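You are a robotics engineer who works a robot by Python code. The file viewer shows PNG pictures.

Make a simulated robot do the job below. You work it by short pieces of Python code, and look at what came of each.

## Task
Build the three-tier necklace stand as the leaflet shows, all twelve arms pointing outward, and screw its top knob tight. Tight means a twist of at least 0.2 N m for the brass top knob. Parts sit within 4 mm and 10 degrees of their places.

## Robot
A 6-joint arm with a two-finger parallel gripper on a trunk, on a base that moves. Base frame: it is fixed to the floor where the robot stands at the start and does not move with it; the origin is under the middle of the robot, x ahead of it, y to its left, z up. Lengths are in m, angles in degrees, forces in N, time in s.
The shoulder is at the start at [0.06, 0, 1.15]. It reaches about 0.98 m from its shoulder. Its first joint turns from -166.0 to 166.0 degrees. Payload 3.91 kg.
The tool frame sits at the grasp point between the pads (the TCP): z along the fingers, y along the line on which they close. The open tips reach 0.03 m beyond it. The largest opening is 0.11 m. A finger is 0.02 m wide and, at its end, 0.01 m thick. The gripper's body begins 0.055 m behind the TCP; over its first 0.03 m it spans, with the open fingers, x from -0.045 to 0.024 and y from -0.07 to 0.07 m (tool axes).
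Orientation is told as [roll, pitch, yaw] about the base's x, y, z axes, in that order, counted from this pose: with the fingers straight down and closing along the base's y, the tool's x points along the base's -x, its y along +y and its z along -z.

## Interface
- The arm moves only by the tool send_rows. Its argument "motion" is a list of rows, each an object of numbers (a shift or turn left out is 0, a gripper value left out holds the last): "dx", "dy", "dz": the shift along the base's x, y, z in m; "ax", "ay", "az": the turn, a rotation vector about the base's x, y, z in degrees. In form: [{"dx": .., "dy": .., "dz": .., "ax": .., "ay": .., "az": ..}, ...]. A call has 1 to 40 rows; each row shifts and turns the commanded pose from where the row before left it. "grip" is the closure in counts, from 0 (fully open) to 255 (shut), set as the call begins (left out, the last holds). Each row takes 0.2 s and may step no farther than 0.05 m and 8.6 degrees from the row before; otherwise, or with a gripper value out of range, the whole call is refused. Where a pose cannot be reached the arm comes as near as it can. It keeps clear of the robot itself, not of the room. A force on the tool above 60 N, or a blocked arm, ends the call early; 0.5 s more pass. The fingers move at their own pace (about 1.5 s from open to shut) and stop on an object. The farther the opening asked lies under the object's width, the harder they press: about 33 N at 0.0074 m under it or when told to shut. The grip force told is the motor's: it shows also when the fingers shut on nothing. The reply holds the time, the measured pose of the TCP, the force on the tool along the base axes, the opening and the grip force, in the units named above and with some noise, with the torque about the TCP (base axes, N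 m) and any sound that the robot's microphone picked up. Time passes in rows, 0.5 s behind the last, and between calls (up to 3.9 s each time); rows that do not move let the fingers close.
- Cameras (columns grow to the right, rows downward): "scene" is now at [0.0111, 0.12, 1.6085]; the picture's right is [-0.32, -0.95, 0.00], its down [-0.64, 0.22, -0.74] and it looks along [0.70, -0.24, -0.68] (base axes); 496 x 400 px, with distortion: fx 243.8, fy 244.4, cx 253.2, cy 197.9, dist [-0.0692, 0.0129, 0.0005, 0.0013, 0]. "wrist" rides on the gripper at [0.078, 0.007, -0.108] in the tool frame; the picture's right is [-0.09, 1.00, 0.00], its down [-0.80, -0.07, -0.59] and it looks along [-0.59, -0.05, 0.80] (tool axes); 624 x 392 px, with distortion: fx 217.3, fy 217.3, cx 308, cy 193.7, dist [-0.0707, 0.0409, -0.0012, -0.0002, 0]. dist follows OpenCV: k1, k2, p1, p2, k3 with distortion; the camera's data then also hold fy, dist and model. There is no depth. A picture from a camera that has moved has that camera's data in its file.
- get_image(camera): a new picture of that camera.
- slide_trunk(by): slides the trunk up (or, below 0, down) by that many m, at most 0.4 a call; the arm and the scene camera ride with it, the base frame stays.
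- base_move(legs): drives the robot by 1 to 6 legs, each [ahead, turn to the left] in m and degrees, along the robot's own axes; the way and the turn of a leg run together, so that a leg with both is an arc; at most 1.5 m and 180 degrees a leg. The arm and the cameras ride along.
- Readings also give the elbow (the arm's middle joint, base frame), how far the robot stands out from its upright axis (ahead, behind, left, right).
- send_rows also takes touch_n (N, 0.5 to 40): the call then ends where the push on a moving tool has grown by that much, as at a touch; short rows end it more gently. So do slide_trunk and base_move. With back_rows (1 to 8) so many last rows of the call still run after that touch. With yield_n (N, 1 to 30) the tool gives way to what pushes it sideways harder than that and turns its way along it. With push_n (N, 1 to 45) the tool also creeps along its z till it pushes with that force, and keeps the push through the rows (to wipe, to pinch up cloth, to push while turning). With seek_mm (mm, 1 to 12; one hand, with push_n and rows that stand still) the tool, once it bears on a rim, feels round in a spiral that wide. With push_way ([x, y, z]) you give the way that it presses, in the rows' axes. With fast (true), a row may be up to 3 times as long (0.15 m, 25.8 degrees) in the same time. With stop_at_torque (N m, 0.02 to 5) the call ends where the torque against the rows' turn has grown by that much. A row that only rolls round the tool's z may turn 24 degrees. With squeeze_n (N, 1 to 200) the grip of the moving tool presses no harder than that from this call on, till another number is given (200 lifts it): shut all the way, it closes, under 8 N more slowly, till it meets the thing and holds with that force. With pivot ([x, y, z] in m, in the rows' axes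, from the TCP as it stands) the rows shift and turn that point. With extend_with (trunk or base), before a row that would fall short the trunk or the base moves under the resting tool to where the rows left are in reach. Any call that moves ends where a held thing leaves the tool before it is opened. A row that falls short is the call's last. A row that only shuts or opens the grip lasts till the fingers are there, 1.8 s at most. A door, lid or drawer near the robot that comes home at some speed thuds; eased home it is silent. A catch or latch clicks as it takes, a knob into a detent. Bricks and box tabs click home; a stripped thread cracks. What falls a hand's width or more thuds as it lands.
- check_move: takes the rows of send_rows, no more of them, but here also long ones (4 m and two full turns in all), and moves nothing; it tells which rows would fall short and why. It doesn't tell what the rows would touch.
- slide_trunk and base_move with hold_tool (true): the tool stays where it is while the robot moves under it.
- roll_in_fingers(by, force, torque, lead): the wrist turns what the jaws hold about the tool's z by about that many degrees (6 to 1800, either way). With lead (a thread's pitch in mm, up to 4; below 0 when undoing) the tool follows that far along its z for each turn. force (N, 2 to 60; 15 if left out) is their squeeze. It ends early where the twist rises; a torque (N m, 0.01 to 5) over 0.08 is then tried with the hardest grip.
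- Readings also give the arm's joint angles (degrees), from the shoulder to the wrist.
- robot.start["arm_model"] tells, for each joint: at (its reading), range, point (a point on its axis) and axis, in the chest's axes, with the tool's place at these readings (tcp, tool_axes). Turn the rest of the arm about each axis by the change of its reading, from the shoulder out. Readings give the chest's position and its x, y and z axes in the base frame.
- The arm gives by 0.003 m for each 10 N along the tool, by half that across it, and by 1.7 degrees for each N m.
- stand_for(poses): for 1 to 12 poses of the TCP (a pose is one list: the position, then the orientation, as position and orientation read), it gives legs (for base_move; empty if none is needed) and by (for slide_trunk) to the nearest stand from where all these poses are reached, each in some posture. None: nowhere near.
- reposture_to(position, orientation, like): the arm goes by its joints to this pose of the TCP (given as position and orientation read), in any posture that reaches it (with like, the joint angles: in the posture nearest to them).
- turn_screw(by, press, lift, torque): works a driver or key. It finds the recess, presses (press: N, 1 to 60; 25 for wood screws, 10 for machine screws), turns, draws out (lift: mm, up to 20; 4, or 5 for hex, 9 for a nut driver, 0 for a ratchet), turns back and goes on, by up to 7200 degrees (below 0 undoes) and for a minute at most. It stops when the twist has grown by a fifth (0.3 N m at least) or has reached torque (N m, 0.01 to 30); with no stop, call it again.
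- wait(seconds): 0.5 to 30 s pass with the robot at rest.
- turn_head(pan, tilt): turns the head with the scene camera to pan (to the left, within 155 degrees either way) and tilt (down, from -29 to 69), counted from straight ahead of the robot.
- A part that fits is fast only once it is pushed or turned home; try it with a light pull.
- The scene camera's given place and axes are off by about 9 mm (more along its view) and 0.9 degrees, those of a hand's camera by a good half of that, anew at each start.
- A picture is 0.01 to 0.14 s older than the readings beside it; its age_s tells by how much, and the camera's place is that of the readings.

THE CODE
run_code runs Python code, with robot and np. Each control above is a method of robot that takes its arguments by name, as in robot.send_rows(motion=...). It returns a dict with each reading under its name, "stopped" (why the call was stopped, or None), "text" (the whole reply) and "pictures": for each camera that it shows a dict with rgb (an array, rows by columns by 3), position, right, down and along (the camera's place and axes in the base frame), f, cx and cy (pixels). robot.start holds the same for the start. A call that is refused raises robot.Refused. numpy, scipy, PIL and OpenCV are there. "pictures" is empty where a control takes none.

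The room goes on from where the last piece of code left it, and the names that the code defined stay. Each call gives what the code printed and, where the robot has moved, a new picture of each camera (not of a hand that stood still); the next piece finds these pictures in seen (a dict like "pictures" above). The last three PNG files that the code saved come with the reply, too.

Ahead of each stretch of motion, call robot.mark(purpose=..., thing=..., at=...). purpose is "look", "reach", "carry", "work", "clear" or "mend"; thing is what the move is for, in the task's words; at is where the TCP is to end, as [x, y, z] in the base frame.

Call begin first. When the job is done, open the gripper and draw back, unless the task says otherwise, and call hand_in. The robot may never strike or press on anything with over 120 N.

Request:
begin()

```text
The code runs in /workdir/runs/start0.
t: 0.0
position: [0.3956, -0.1681, 1.1677]
orientation: [-0.1, 0.0, 0.0]
ft_force: [0.6, 0.6, -0.9]
torque: [-0.01, 0.01, -0.01]
opening: 0.1101
gripper_force: 0.1
joint angles: [26.6, 1.3, 0.0, 122.7, -0.1, 55.9, -26.5]
elbow: [0.1022, -0.0222, 1.548]
trunk travel left (down, up): [-0.575, 0.035]
robot x, y, heading: [0.0037, 0.0001, -0.2]
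stands out: [0.452, 0.26, 0.263, 0.263]
chest position: [0.0001, -0.0007, 1.1493]
chest axes: [[1.0, 0.0, -0.0001], [0.0, 1.0, 0.0], [0.0001, 0.0, 1.0]]
head pan, tilt: [-18.9, 42.7]
at 0 s; pictures: scene, wrist
```

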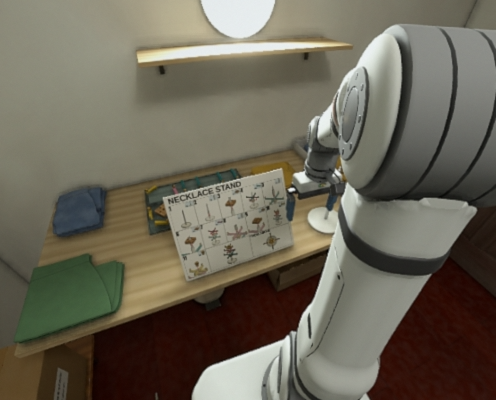

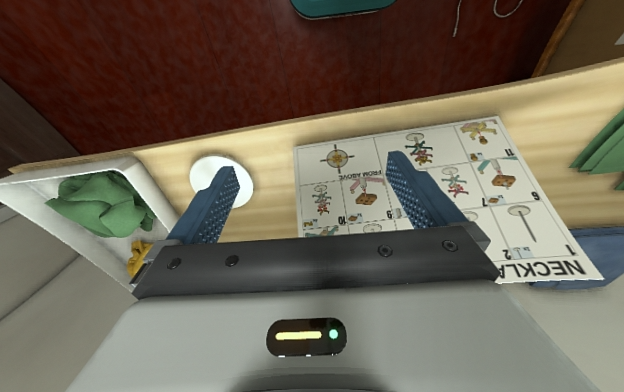

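```python
import numpy as np, cv2, json, time
from PIL import Image
print(robot.start.keys())
for k,v in robot.start.items():
    if k!='pictures': print(k, v)
for c,p in robot.start['pictures'].items():
    print(c, {k:(v if k!='rgb' else v.shape) for k,v in p.items()})
def up(rgb, box=None, s=3, name='a.png'):
    im=Image.fromarray(rgb)
    if box: im=im.crop(box)
    im=im.resize((int(im.width*s),int(im.height*s)),Image.BICUBIC)
    im.save(name)
up(robot.start['pictures']['scene']['rgb'],(140,140,380,300),6,'a.png')
up(np.ascontiguousarray(robot.start['pictures']['wrist']['rgb'][::-1,::-1]),(0,90,350,300),4,'b.png')
```

```text
dict_keys(['stopped', 'text', 't', 'position', 'orientation', 'ft_force', 'torque', 'opening', 'gripper_force', 'joint angles', 'elbow', 'trunk travel left (down, up)', 'robot x, y, heading', 'stands out', 'chest position', 'chest axes', 'head pan, tilt', 'pictures', 'arm_model'])
stopped None
text t: 0.0
position: [0.3956, -0.1681, 1.1677]
orientation: [-0.1, 0.0, 0.0]
ft_force: [0.6, 0.6, -0.9]
torque: [-0.01, 0.01, -0.01]
opening: 0.1101
gripper_force: 0.1
joint angles: [26.6, 1.3, 0.0, 122.7, -0.1, 55.9, -26.5]
elbow: [0.1022, -0.0222, 1.548]
trunk travel left (down, up): [-0.575, 0.035]
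robot x, y, heading: [0.0037, 0.0001, -0.2]
stands out: [0.452, 0.26, 0.263, 0.263]
chest position: [0.0001, -0.0007, 1.1493]
chest axes: [[1.0, 0.0, -0.0001], [0.0, 1.0, 0.0], [0.0001, 0.0, 1.0]]
head pan, tilt: [-18.9, 42.7]
t 0.0
position [0.3956, -0.1681, 1.1677]
orientation [-0.1, 0.0, 0.0]
ft_force [0.6, 0.6, -0.9]
torque [-0.01, 0.01, -0.01]
opening 0.1101
gripper_force 0.1
joint angles [26.6, 1.3, 0.0, 122.7, -0.1, 55.9, -26.5]
elbow [0.1022, -0.0222, 1.548]
trunk travel left (down, up) [-0.575, 0.035]
robot x, y, heading [0.0037, 0.0001, -0.2]
stands out [0.452, 0.26, 0.263, 0.263]
chest position [0.0001, -0.0007, 1.1493]
chest axes [[1.0, 0.0, -0.0001], [0.0, 1.0, 0.0], [0.0001, 0.0, 1.0]]
head pan, tilt [-18.9, 42.7]
arm_model {'at': [26.62, 1.31, 0.0, 122.68, -0.07, 55.94, -26.51], 'range': [[-164.0, 164.0], [-84.0, 118.0], [0.0, 0.0], [2.0, 147.0], [-164.0, 164.0], [-115.0, 115.0], [-172.0, 172.0]], 'point': [[0.0599, 0.0, -0.1598], [0.0599, 0.0, 0.0002], [0.0624, -0.0012, 0.1201], [0.1019, -0.021, 0.3992], [0.2085, -0.0745, 0.3643], [0.395, -0.1679, 0.2237], [0.3951, -0.168, 0.1537]], 'axis': [[0.0001, 0.0, -1.0], [0.448, 0.894, 0.0], [0.0, 0.0, 0.0], [0.448, 0.894, 0.0], [0.7412, -0.3714, -0.5591], [0.4474, 0.8943, -0.001], [0.0006, -0.0014, -1.0]], 'slides': [False, False, False, False, False, False, False], 'tcp': [0.3952, -0.1682, 0.0187], 'tool_axes': [[-1.0, 0.0011, -0.0007], [0.0011, 1.0, -0.0014], [0.0006, -0.0014, -1.0]]}
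scene {'position': array([0.0111, 0.12  , 1.6085]), 'right': array([-0.3236, -0.9462,  0.    ]), 'down': array([-0.6415,  0.2194, -0.7351]), 'along': array([ 0.6955, -0.2379, -0.678 ]), 'f': 243.8, 'cx': 253.2, 'cy': 197.9, 'fy': 244.4, 'dist': array([-0.0692,  0.0129,  0.0005,  0.0013,  0.    ]), 'model': 'radial', 'age_s': 0.05, 'rgb': (400, 496, 3)}
wrist {'position': array([ 0.3194, -0.1613,  1.2752]), 'right': array([ 0.0889,  0.996 , -0.0012]), 'down': array([ 0.8006, -0.0708,  0.595 ]), 'along': array([ 0.5926, -0.0539, -0.8037]), 'f': 217.3, 'cx': 308.0, 'cy': 193.7, 'fy': 217.3, 'dist': array([-0.0707,  0.0409, -0.0012, -0.0002,  0.    ]), 'model': 'radial', 'age_s': 0.027, 'rgb': (392, 624, 3)}
at 0 s; pictures: a.png, b.png
```

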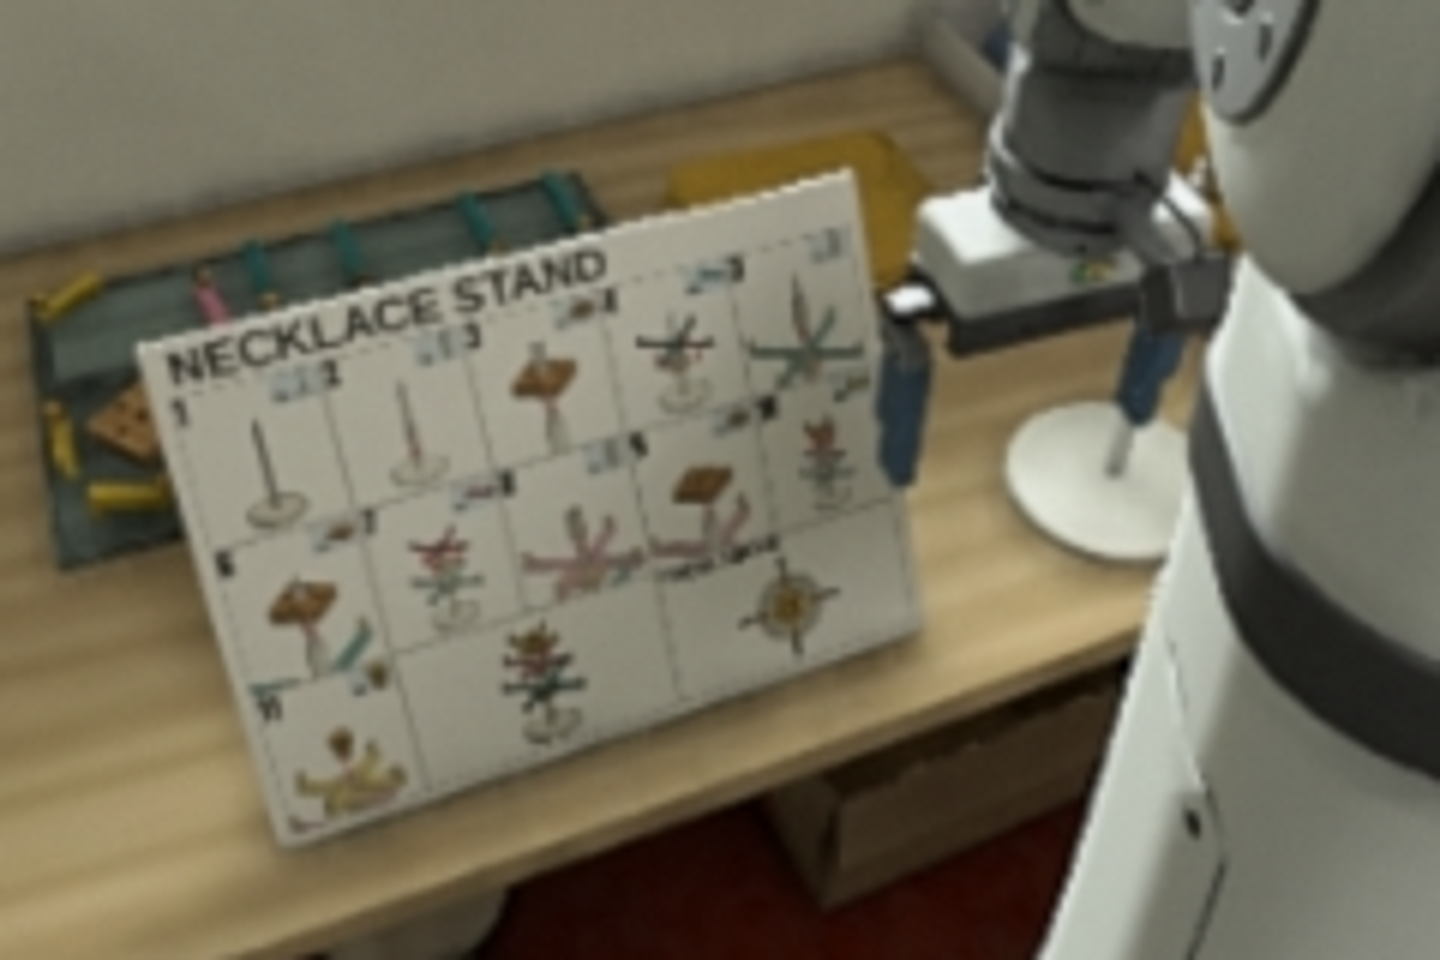

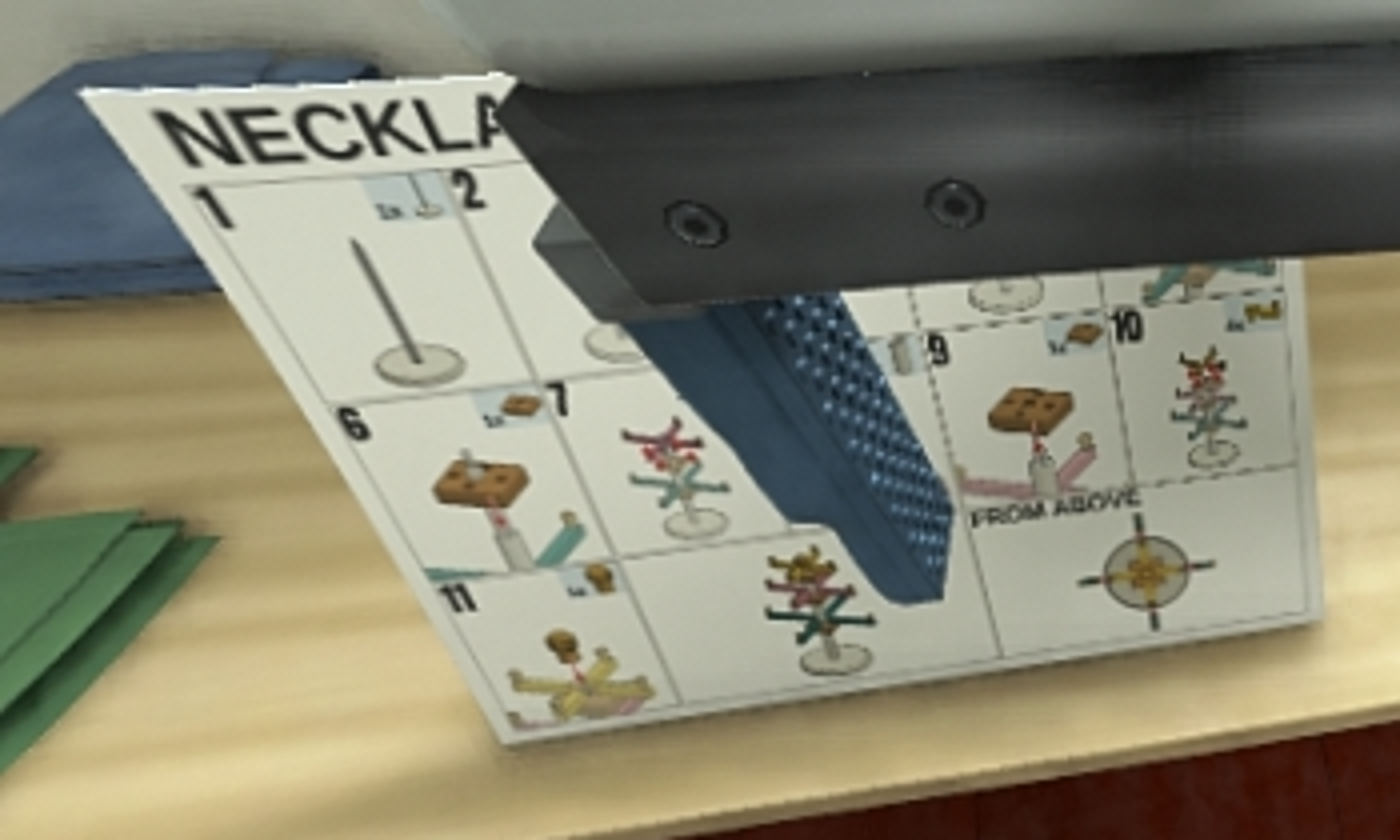

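```python
from scipy.spatial.transform import Rotation as Rot
def Kof(p): return np.array([[p['f'],0,p['cx']],[0,p.get('fy',p['f']),p['cy']],[0,0,1.]])
def Rof(p):
    M=np.stack([p['right'],p['down'],p['along']],1); u,s,vt=np.linalg.svd(M); return u@vt
def ray(p,uv):
    n=cv2.undistortPointsIter(np.array([[uv]],float),Kof(p),np.array(p['dist']),None,None,(3,100,1e-9))[0,0]
    d=Rof(p)@np.array([n[0],n[1],1.]); return np.array(p['position']),d/np.linalg.norm(d)
def onz(p,uv,z):
    o,d=ray(p,uv); return o+d*(z-o[2])/d[2]
def proj(p,X):
    X=np.atleast_2d(np.array(X,float)); Y=(X-p['position'])@Rof(p)
    return cv2.projectPoints(Y,np.zeros(3),np.zeros(3),Kof(p),np.array(p['dist']))[0][:,0]
def tri(obs):
    A=np.zeros((3,3));b=np.zeros(3)
    for p,uv in obs:
        o,d=ray(p,uv);M=np.eye(3)-np.outer(d,d);A+=M;b+=M@o
    X=np.linalg.solve(A,b)
    return X,[np.round(proj(p,X)[0]-uv,1) for p,uv in obs]
np.set_printoptions(precision=4,suppress=True,linewidth=160)
S0=robot.start['pictures']['scene'];W0=robot.start['pictures']['wrist']
def sc(x,y): return (140+x/6-.5,140+y/6-.5)
def wr(x,y): return (623-(x/4-.5),391-(90+y/4-.5))
print('BL',tri([(S0,sc(282,848)),(W0,wr(503,745))]))
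print('BR',tri([(S0,sc(922,632)),(W0,wr(1322,620))]))
print('TL',tri([(S0,sc(137,345)),(W0,wr(80,92))]))
print('base',tri([(S0,sc(1113,478)),(W0,(221,181))]))
r=robot.get_image(camera='scene'); print(r.keys(), r['text'])
```

```text
BL (array([0.4759, 0.2026, 0.8448]), [array([-0.2, -0.3]), array([-0.2, -0.6])])
BR (array([ 0.5157, -0.2162,  0.8195]), [array([-1. , -0.9]), array([-1.4, -2. ])])
TL (array([0.6206, 0.2077, 1.106 ]), [array([0. , 0.1]), array([0.1, 0.4])])
base (array([ 0.6022, -0.4174,  0.8053]), [array([-0.8, -0.3]), array([-1.2, -0.8])])
dict_keys(['stopped', 'text', 'taken', 'pictures']) taken
at 0 s; pictures: none, as the robot has not moved
```

```python
for n,uv in dict(matFL=sc(58,570),matBL=sc(28,298),matBR=sc(578,175),yelBL=sc(668,170),yelBR=sc(885,135),base=sc(1113,478),deskFL=(16,357),deskF=sc(1140,645),deskF2=sc(250,950),deskB=sc(0,255),deskB2=sc(900,60),shelfL=(137,62),shelfR=(352,47),tile=sc(125,420)).items():
    print(n,onz(S0,uv,0.8))
def avg(cam,n=8):
    ps=[robot.get_image(camera=cam)['pictures'][cam] for i in range(n)]
    p=dict(ps[-1]); p['rgbf']=np.mean([q['rgb'].astype(np.float32) for q in ps],0); p['rgb']=np.clip(p['rgbf']+.5,0,255).astype(np.uint8)
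    for k in ['position','right','down','along']: p[k]=np.mean([q[k] for q in ps],0)
    return p
S0a=avg('scene');W0a=avg('wrist')
up(S0a['rgb'],None,3,'a.png');up(np.ascontiguousarray(W0a['rgb'][::-1,::-1]),None,2.5,'b.png')
```

```text
matFL [0.767  0.3305 0.8   ]
matBL [1.0861 0.3484 0.8   ]
matBR [ 1.1013 -0.1495  0.8   ]
yelBL [ 1.0814 -0.2319  0.8   ]
yelBR [ 1.0684 -0.45    0.8   ]
base [ 0.6032 -0.4233  0.8   ]
deskFL [0.4061 0.7414 0.8   ]
deskF [ 0.4643 -0.361   0.8   ]
deskF2 [0.4434 0.2337 0.8   ]
deskB [1.1566 0.3725 0.8   ]
deskB2 [ 1.1889 -0.5229  0.8   ]
shelfL [3.9316 0.4544 0.8   ]
shelfR [ 3.8006 -2.9067  0.8   ]
tile [0.9061 0.2756 0.8   ]
at 0 s; pictures: a.png, b.png
```

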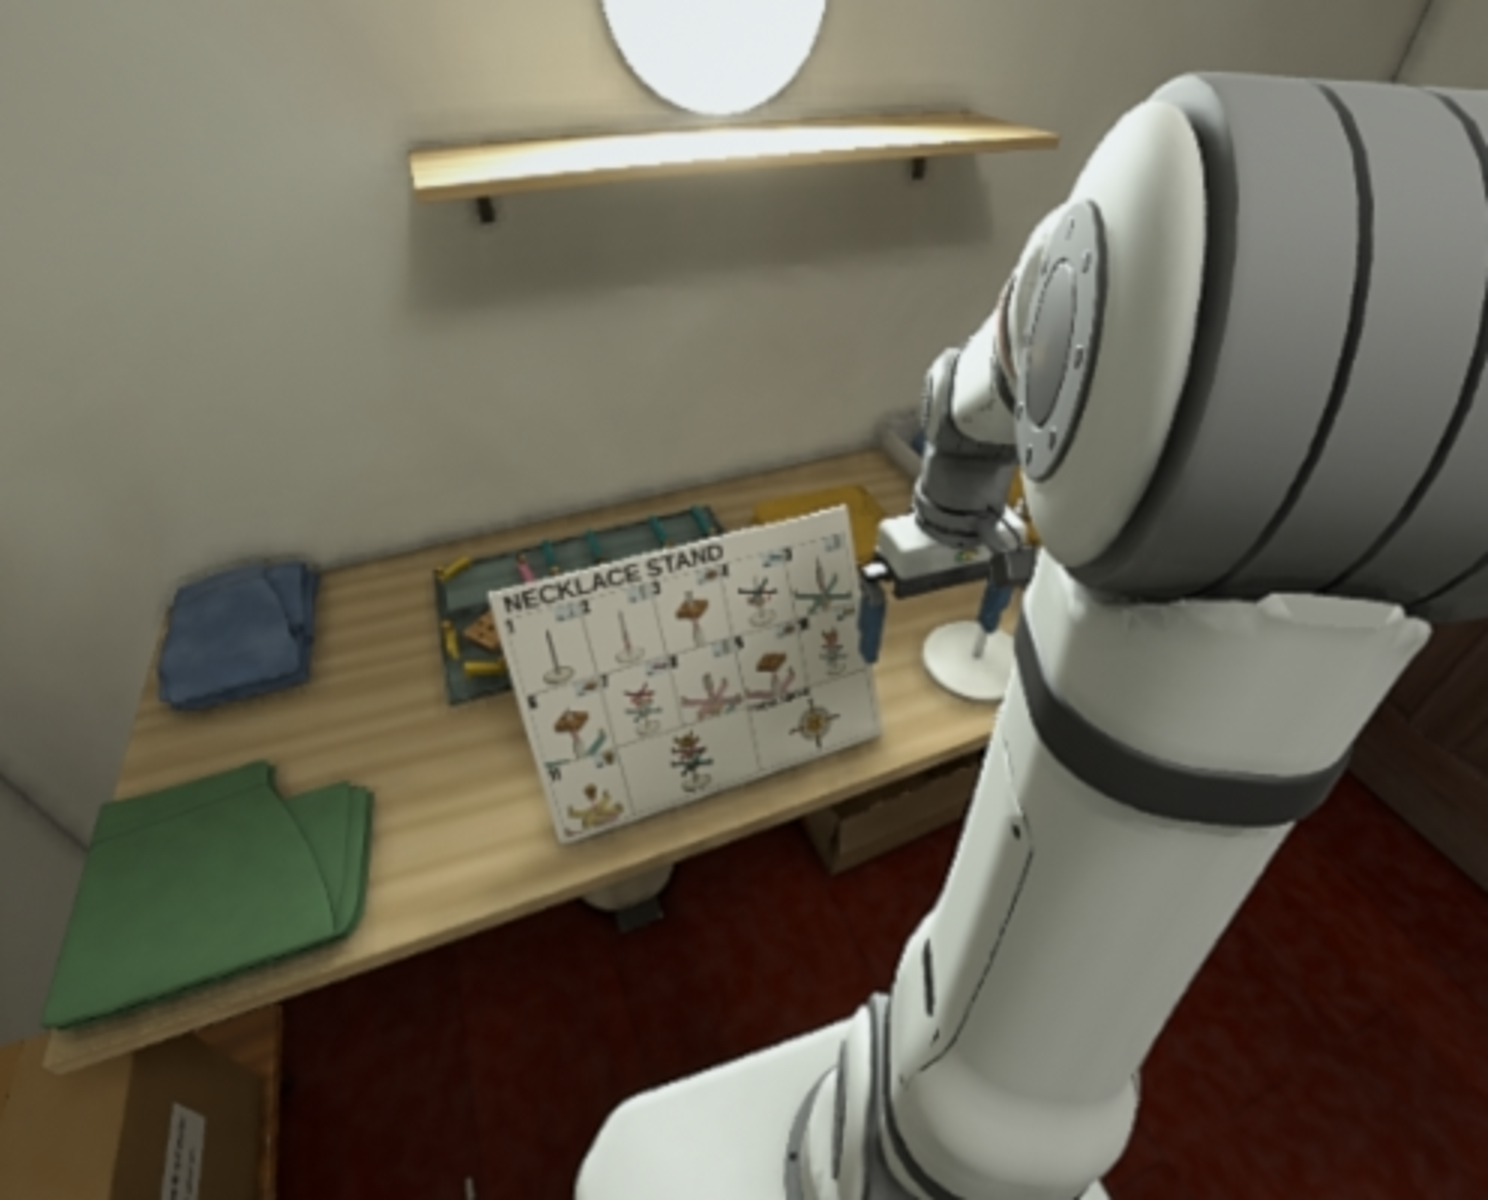

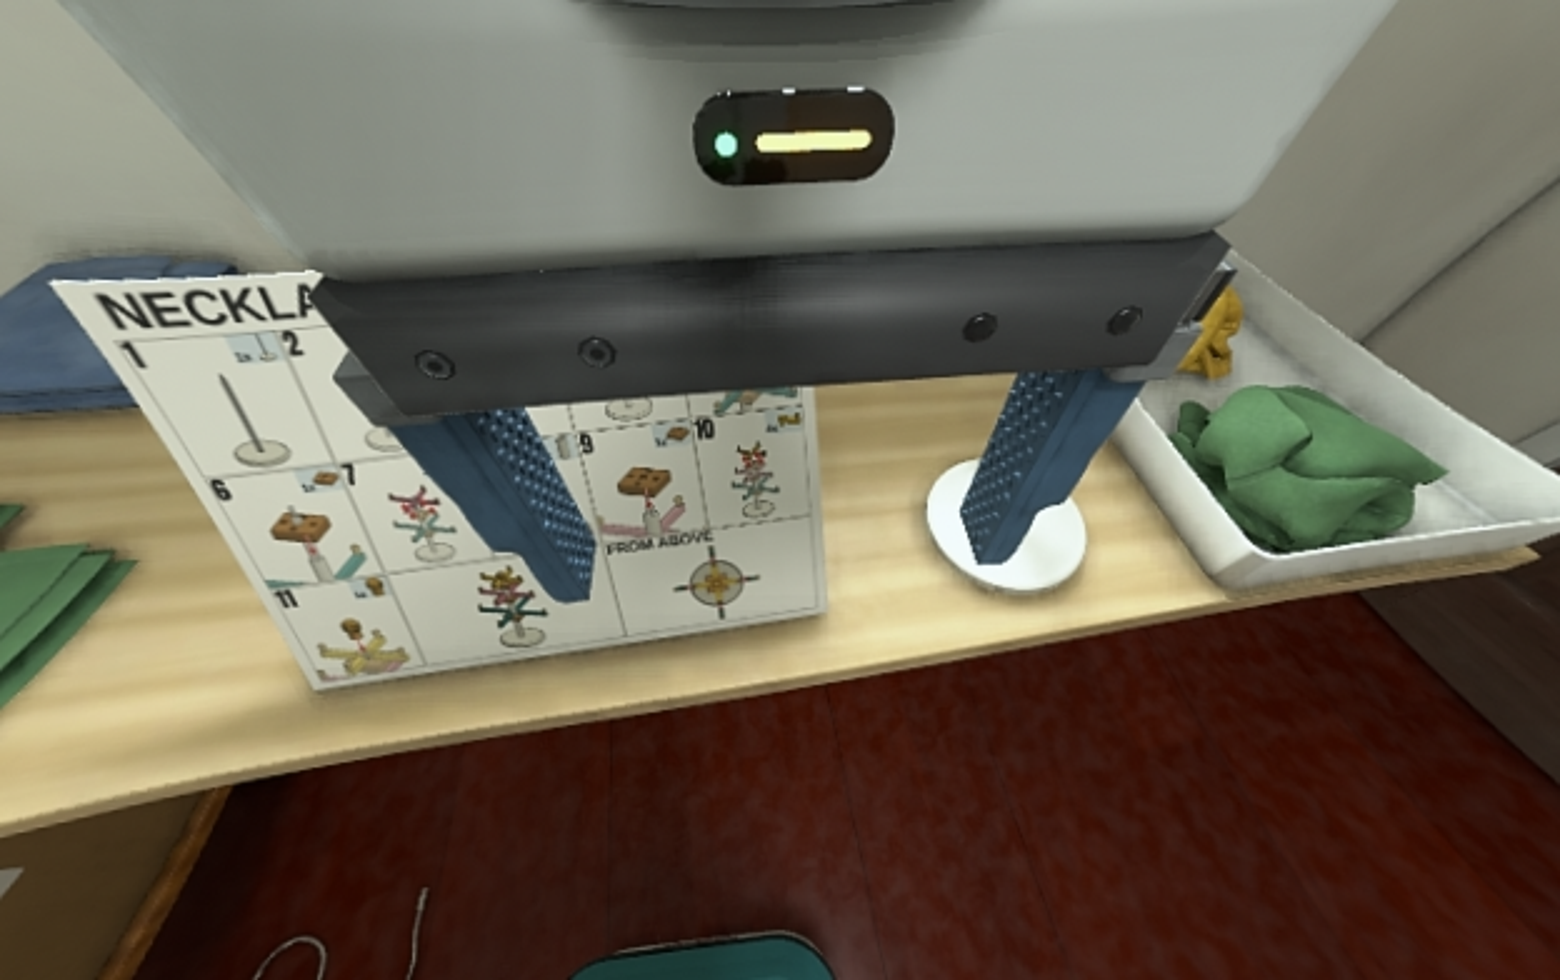

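```python
R0=np.diag([-1.,1,-1])
def Rtool(o): return Rot.from_euler('xyz',o,degrees=True).as_matrix()@R0
def ori(R): return Rot.from_matrix(R@R0.T).as_euler('xyz',degrees=True)
class St: pass
st=St(); st.last=robot.start; st.p=np.array(robot.start['position']); st.R=Rtool([0,0,0])
def rows_between(p0,Ra,p1,Rb,step=0.04,astep=7.5,nmin=1):
    rv=Rot.from_matrix(Rb@Ra.T).as_rotvec(degrees=True); d=np.array(p1)-p0
    n=max(nmin,int(np.ceil(np.linalg.norm(d)/step-1e-9)),int(np.ceil(np.linalg.norm(rv)/astep-1e-9)))
    return [dict(dx=d[0]/n,dy=d[1]/n,dz=d[2]/n,ax=rv[0]/n,ay=rv[1]/n,az=rv[2]/n) for i in range(n)]
def fl(rows): return [{k:float(v) for k,v in r.items()} for r in rows]
obj=np.array([[0,0,0],[.42,0,0],[.42,.297,0],[0,.297,0]],float)
img=np.array([sc(282,848),sc(922,632),sc(850,168),sc(137,345)])
ok,rv,tv=cv2.solvePnP(obj,img,Kof(S0),S0['dist'],flags=cv2.SOLVEPNP_IPPE)
Xc=obj@cv2.Rodrigues(rv)[0].T+tv.T; print(Xc@Rof(S0).T+S0['position'])
for n,uv,z in [('pedal',(213,307),0),('bin',(205,303),0),('box',(277,290),0),('box2',(324,272),0),('lbox',(93,335),0.0)]: print(n,onz(S0,uv,z))
for z in (0.2,0.3,0.4): print('basefront',onz(W0,(343,17),z))
rows=rows_between(st.p,st.R,[0.48,0.0,1.10],Rtool([0,-45,0]))
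print(robot.check_move(motion=fl(rows))['text'])
print(robot.stand_for(poses=[[1.05,0.3,0.84,0,0,0],[0.6,-0.42,1.15,0,0,0]]))
print(robot.stand_for(poses=[[1.03,0.0,0.84,0,0,0],[0.6,-0.42,1.15,0,0,0]]))
```

```text
[[ 0.4644  0.2031  0.8563]
 [ 0.5034 -0.2146  0.8357]
 [ 0.6685 -0.2114  1.0825]
 [ 0.6296  0.2063  1.1031]]
pedal [0.7413 0.1523 0.    ]
bin [0.7848 0.1976 0.    ]
box [ 0.7159 -0.2957  0.    ]
box2 [ 0.7305 -0.6782  0.    ]
lbox [0.7943 0.9113 0.    ]
basefront [ 0.2685 -0.0205  0.2   ]
basefront [ 0.2732 -0.0336  0.3   ]
basefront [ 0.278  -0.0467  0.4   ]
would fall short: row 5, 6 (row 5: the arm can't take that pose from this posture; short by 0.007 m and 2.0 degrees; the last pose is in reach with the trunk moved by -0.05 m; with extend_with the robot looks for a place from which the rows are in reach)
{'stopped': None, 'text': 'legs: [[0.45, 0.0], [0.0, 15.0]]\nby: -0.2', 'legs': [[0.45, 0.0], [0.0, 15.0]], 'by': -0.2, 'pictures': {}}
{'stopped': None, 'text': 'legs: [[0.375, 0.0], [0.0, 15.0]]\nby: -0.2', 'legs': [[0.375, 0.0], [0.0, 15.0]], 'by': -0.2, 'pictures': {}}
at 0 s; pictures: scene, wrist
```

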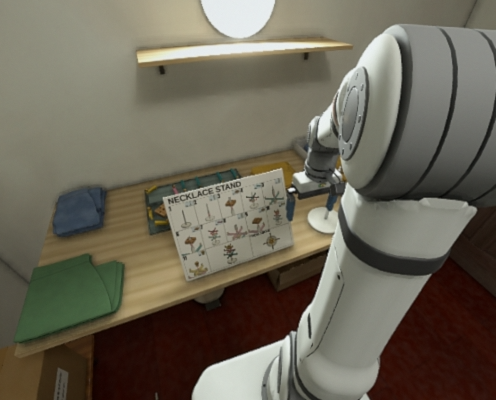

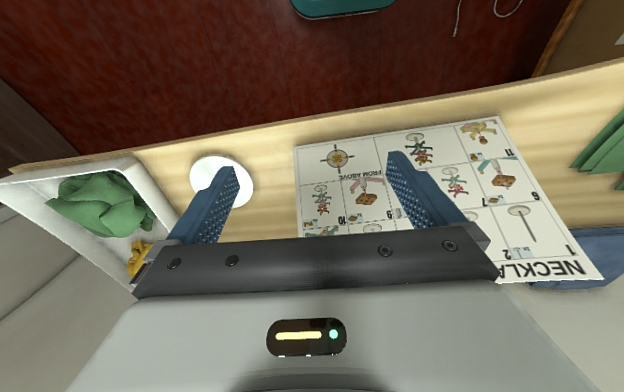

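```python
AM=robot.start['arm_model']
def fk(q):
    # returns tcp,R, joint points in chest frame
    T=np.eye(4);pts=[]
    for i in range(7):
        a=np.array(AM['axis'][i]);p=np.array(AM['point'][i])
        pts.append(T[:3,:3]@p+T[:3,3])
        if np.linalg.norm(a)<.1: continue
        Rr=Rot.from_rotvec(a/np.linalg.norm(a)*np.radians(q[i]-AM['at'][i])).as_matrix()
        M=np.eye(4);M[:3,:3]=Rr;M[:3,3]=p-Rr@p;T=T@M
    return T[:3,:3]@np.array(AM['tcp'])+T[:3,3],T[:3,:3]@np.array(AM['tool_axes']).T,np.array(pts)
def upd(r):
    st.last=r
    return r
def show(r):
    print('t',r.get('t'),'stopped',r['stopped'],'| p',r['position'],'o',r['orientation'],'| F',r['ft_force'],'T',r['torque'],'| open',r['opening'],r['gripper_force'],'| q',r['joint angles'])
    ex=[l for l in r['text'].split('\n') if l.split(':')[0] not in ('t','position','orientation','ft_force','torque','opening','gripper_force','joint angles','elbow','trunk travel left (down, up)','robot x, y, heading','stands out','chest position','chest axes','head pan, tilt')]
    if ex: print('   ',ex)
def go(path,step=0.04,astep=7.5,nmin=1,check=True,**kw):
    p,R=st.p.copy(),st.R.copy();rows=[]
    for (p1,R1) in path:
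        if R1 is None: R1=R
        R1=np.array(R1,float)
        if R1.shape==(3,): R1=Rtool(R1)
        rows+=rows_between(p,R,p1,R1,step,astep,nmin);p,R=np.array(p1,float),R1
    rows=fl(rows)
    if check:
        c=robot.check_move(motion=rows)['text']
        if 'would fall short' in c: raise Exception(c)
    r=robot.send_rows(motion=rows,**kw);upd(r);show(r)
    if r['stopped'] is None: st.p,st.R=p,R
    else: st.p,st.R=np.array(r['position']),Rtool(r['orientation'])
    return r
rows=rows_between(st.p,st.R,[0.52,0.0,1.12],Rtool([0,-45,0]))
print(robot.check_move(motion=fl(rows))['text'])
robot.mark(purpose='look',thing='leaflet',at=[0.52,0,1.12])
r=go([([0.52,0,1.12],[0,-45,0])])
W1=avg('wrist');S1=avg('scene')
up(np.ascontiguousarray(W1['rgb'][::-1,::-1]),(60,130,560,392),3.2,'a.png')
```

```text
would fall short: row 6 (row 6: the arm can't take that pose from this posture; short by 0.033 m and 7.0 degrees; another posture of the arm reaches the last pose; with extend_with the robot looks for a place from which the rows are in reach)
Traceback (most recent call last):
  File "code5", line 38, in <module>
    r=go([([0.52,0,1.12],[0,-45,0])])
  File "code5", line 30, in go
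    if 'would fall short' in c: raise Exception(c)
                                ^^^^^^^^^^^^^^^^^^
Exception: would fall short: row 6 (row 6: the arm can't take that pose from this posture; short by 0.033 m and 7.0 degrees; another posture of the arm reaches the last pose; with extend_with the robot looks for a place from which the rows are in reach)
at 0 s; pictures: scene, wrist
```

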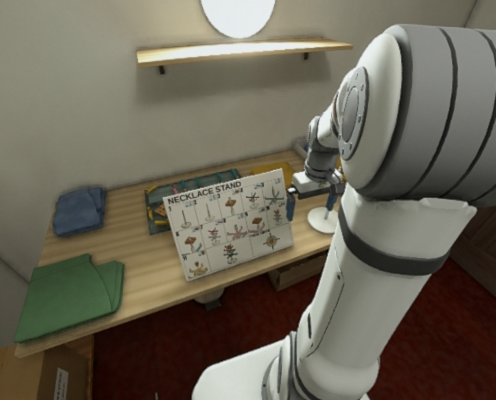

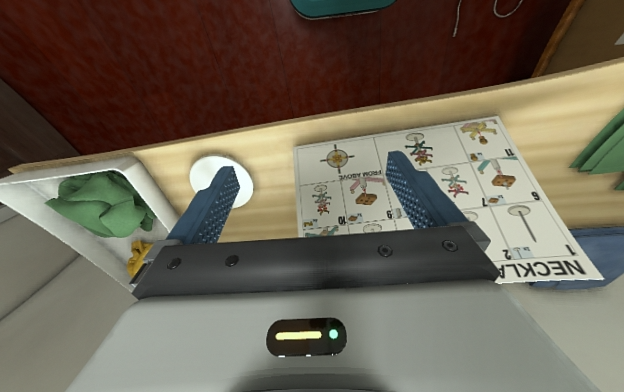

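```python
from scipy.optimize import least_squares
def ik(p,R,chest,head=0.,q0=None):
    # chest position, heading deg
    Rc=Rot.from_euler('z',head,degrees=True).as_matrix()
    pl=Rc.T@(np.array(p)-chest);Rl=Rc.T@R
    if q0 is None: q0=[-np.degrees(np.arctan2(pl[1],pl[0]-.06)),30,0,90,0,60,0]
    idx=[0,1,3,4,5,6]
    def f(x):
        q=np.zeros(7);q[idx]=x;t,Rr,_=fk(q)
        return np.r_[(t-pl)*100,Rot.from_matrix(Rr@Rl.T).as_rotvec()*10]
    s=least_squares(f,np.array(q0,float)[idx]);q=np.zeros(7);q[idx]=s.x
    pts=fk(q)[2]@Rc.T+chest
    return q,np.linalg.norm(s.fun),pts
for pit in (-45,-40,-36):
    print(ik([0.53,0,1.115],Rtool([0,pit,0]),np.array([0,0,1.15]))[:2])
robot.mark(purpose='look',thing='leaflet',at=[0.53,0,1.115])
r=go([([0.53,0,1.115],[0,-36,0])])
W1=avg('wrist');S1=avg('scene')
up(np.ascontiguousarray(W1['rgb'][::-1,::-1]),(60,130,560,392),3.2,'a.png')
```

```text
(array([  0.0121,   6.6725,   0.    , 138.7483,  -0.0396, -10.4206,   0.0387]), np.float64(9.421382414434108e-13))
(array([  0.0119,   6.6329,   0.    , 136.007 ,  -0.1413,  -2.6399,   0.1404]), np.float64(1.5658373651450025e-12))
(array([  0.0116,   6.8972,   0.    , 133.7091,   0.0999,   3.3939,  -0.1008]), np.float64(3.4001761902818694e-12))
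t 1.9 stopped None | p [0.5294, 0.0007, 1.1162] o [0.2, -35.8, -0.1] | F [0.2, -0.4, -0.4] T [0.02, 0.01, -0.04] | open 0.1101 0.1 | q [0.0, 6.6, 0.0, 133.6, 0.7, 3.8, -0.5]
    ["joints allow a turn about the tool's z of: [180.0, -190.0]"]
at 2 s; pictures: scene, wrist, a.png
```

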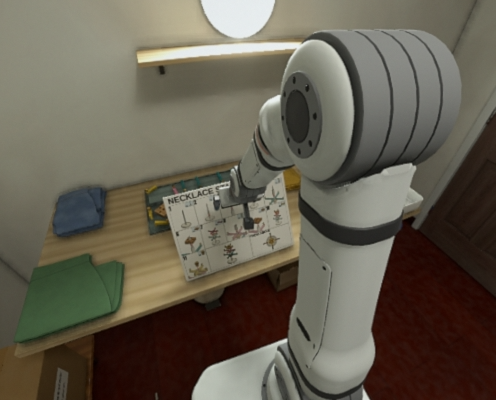

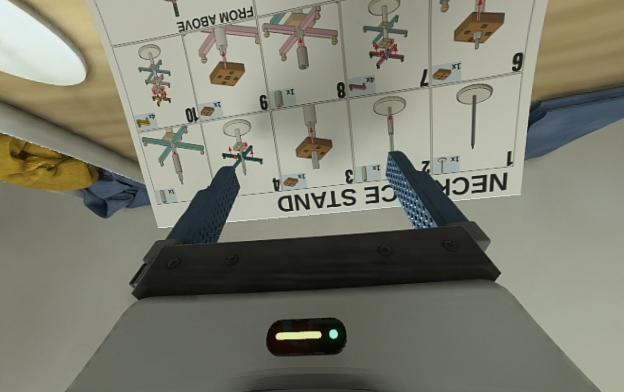

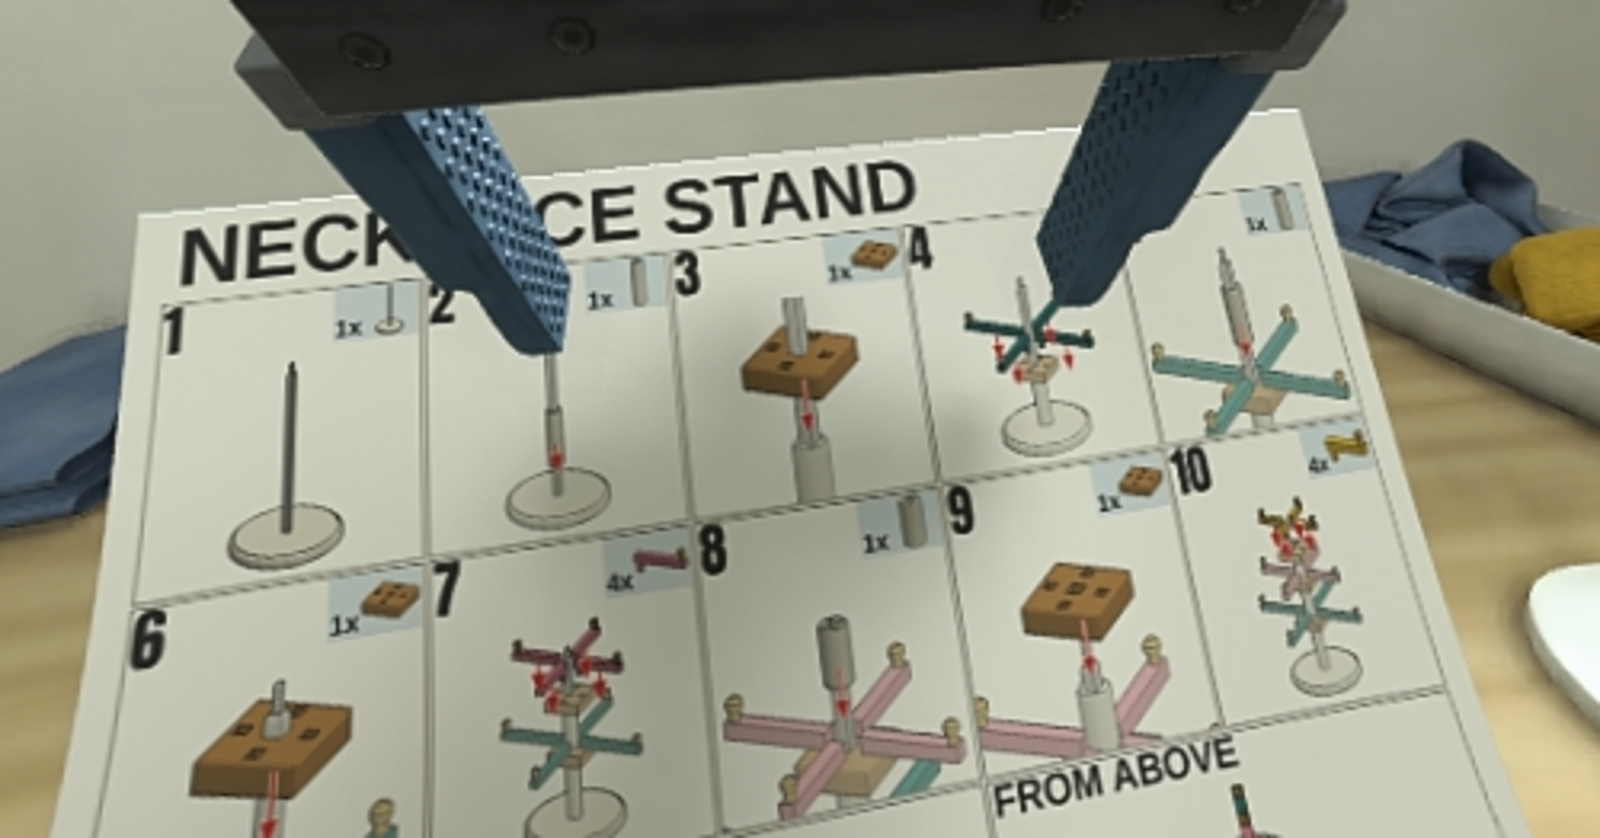

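```python
W1=avg('wrist',20)
im=np.ascontiguousarray(W1['rgb'][::-1,::-1])
def up(rgb, box=None, s=3, name='a.png',gain=1.0):
    im=Image.fromarray(np.clip(rgb*gain,0,255).astype(np.uint8))
    if box: im=im.crop(tuple(int(b) for b in box))
    im=im.resize((int(im.width*s),int(im.height*s)),Image.LANCZOS)
    im.save(name)
up(im,(230,180,500,290),6,'a.png',1.2)
up(im,(90,280,290,392),8,'b.png',1.2)
up(im,(270,255,520,392),6.4,'c.png',1.2)
```

```text
at 2 s; pictures: a.png, b.png, c.png
```

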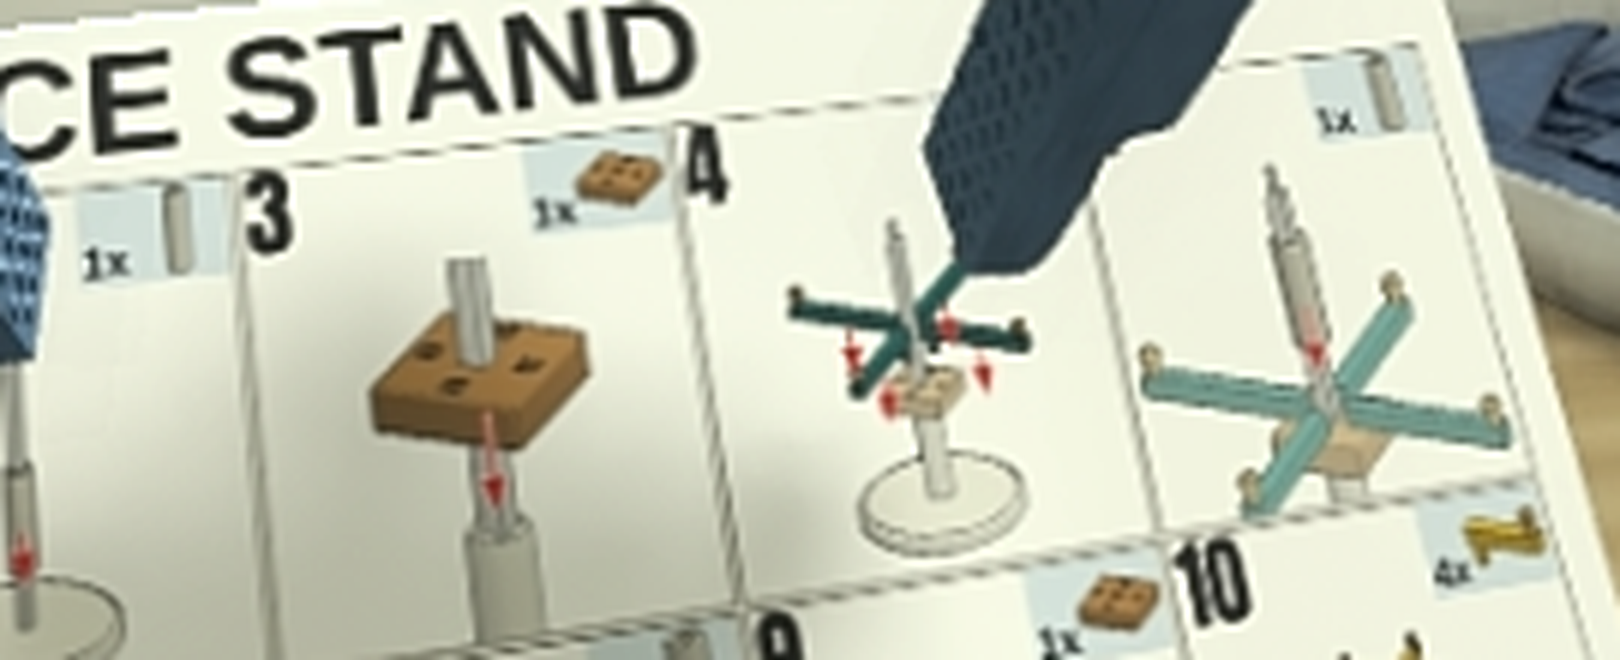

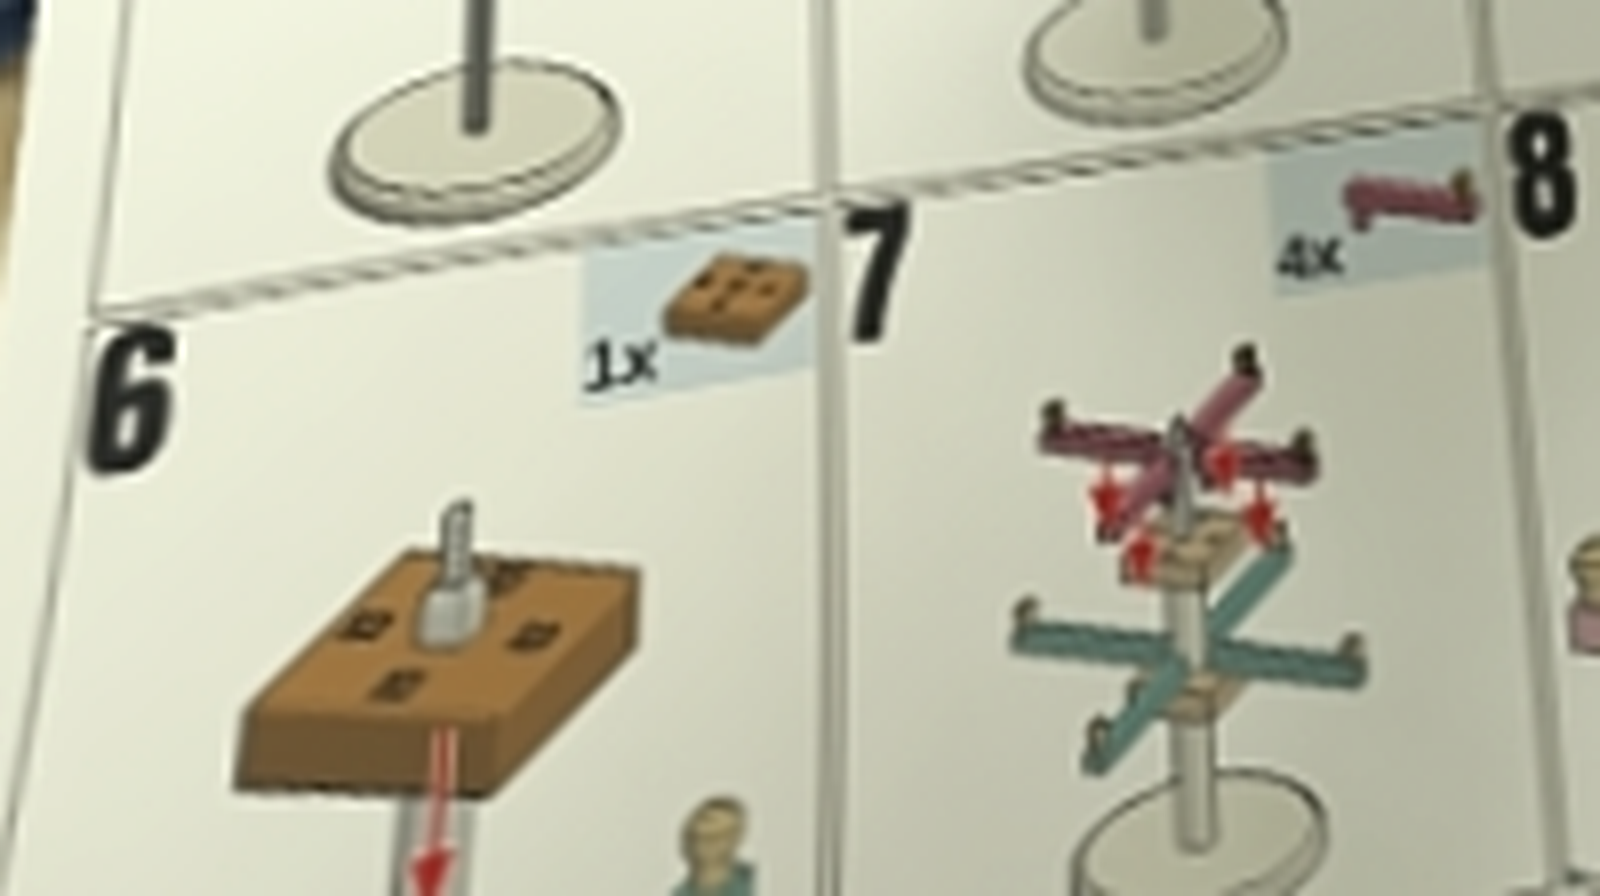

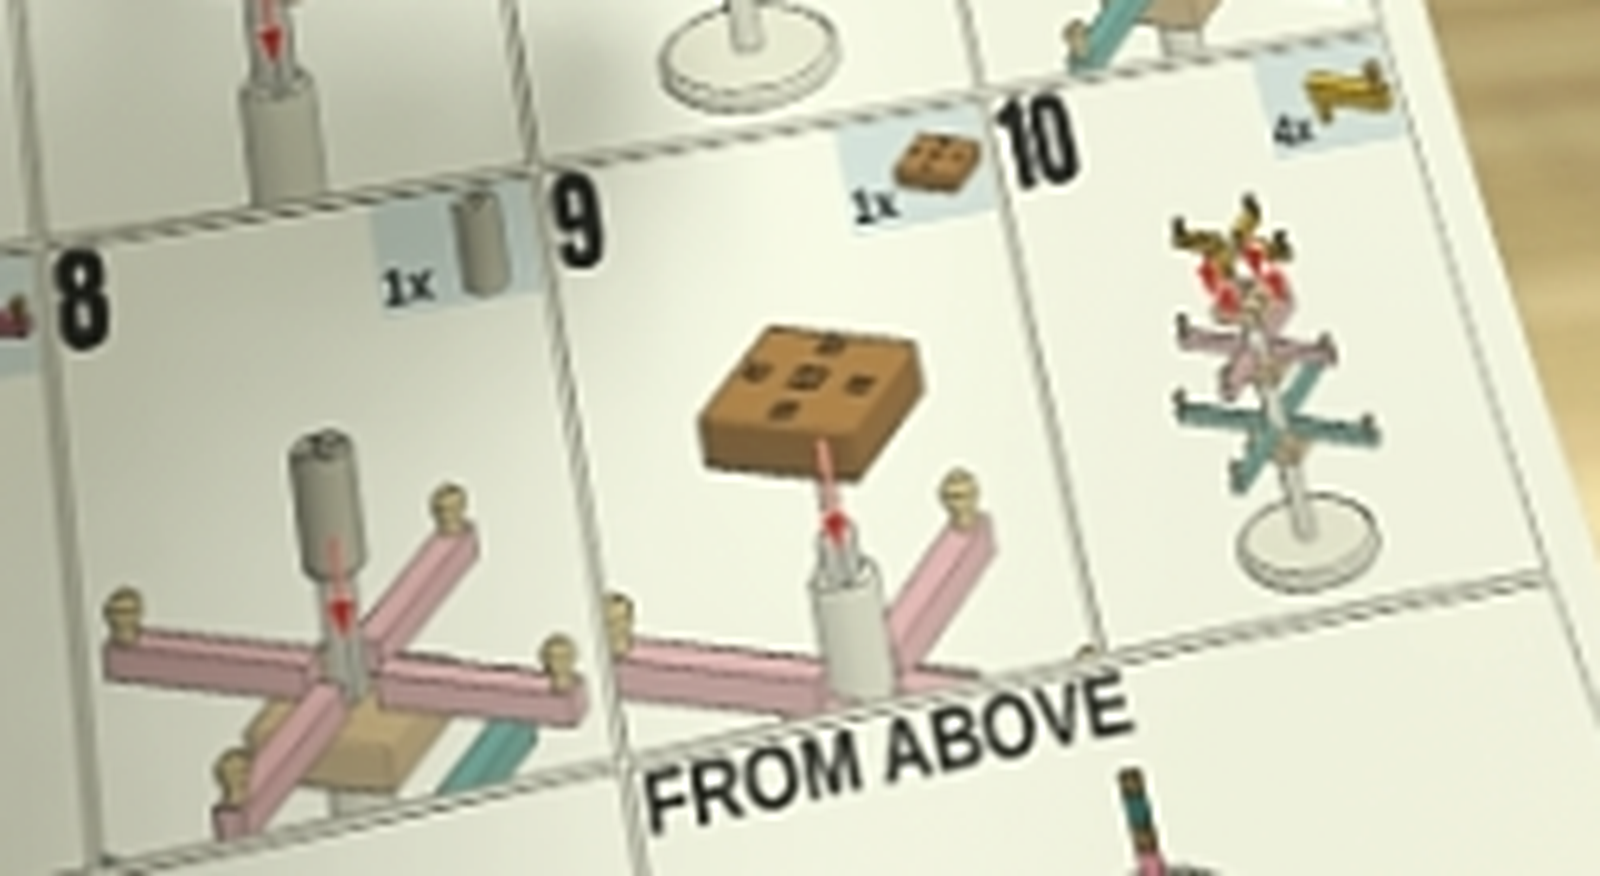

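```python
robot.mark(purpose='look',thing='parts on the mat',at=[0.53,0,1.24])
r=go([([0.53,0,1.24],[0,0,0])])
r=robot.turn_head(pan=0,tilt=69);upd(r);print(r['text'])
S2=avg('scene');W2=avg('wrist')
up(S2['rgb'],None,3,'a.png',1.2);up(np.ascontiguousarray(W2['rgb'][::-1,::-1]),None,2.5,'b.png')
```

```text
t 3.3 stopped None | p [0.5306, 0.0001, 1.239] o [0.1, 0.1, 0.0] | F [-0.7, 0.1, -0.1] T [-0.02, 0.0, -0.01] | open 0.1101 0.1 | q [0.1, 10.4, 0.0, 99.6, 0.1, 69.9, -0.1]
    ["joints allow a turn about the tool's z of: [170.0, -170.0]"]
t: 4.6
position: [0.5303, 0.0006, 1.2387]
orientation: [0.0, 0.0, 0.0]
ft_force: [-0.1, 0.2, 0.1]
torque: [0.01, -0.03, -0.01]
opening: 0.1101
gripper_force: 0.0
joint angles: [0.0, 10.4, 0.0, 99.7, 0.1, 69.8, 0.0]
elbow: [0.1682, 0.001, 1.5376]
trunk travel left (down, up): [-0.575, 0.035]
robot x, y, heading: [0.0037, 0.0001, -0.2]
stands out: [0.575, 0.26, 0.263, 0.263]
chest position: [0.0001, -0.0007, 1.1493]
chest axes: [[1.0, 0.0, -0.0001], [0.0, 1.0, 0.0], [0.0001, 0.0, 1.0]]
head pan, tilt: [0.0, 68.7]
at 5 s; pictures: scene, wrist, a.png, b.png
```

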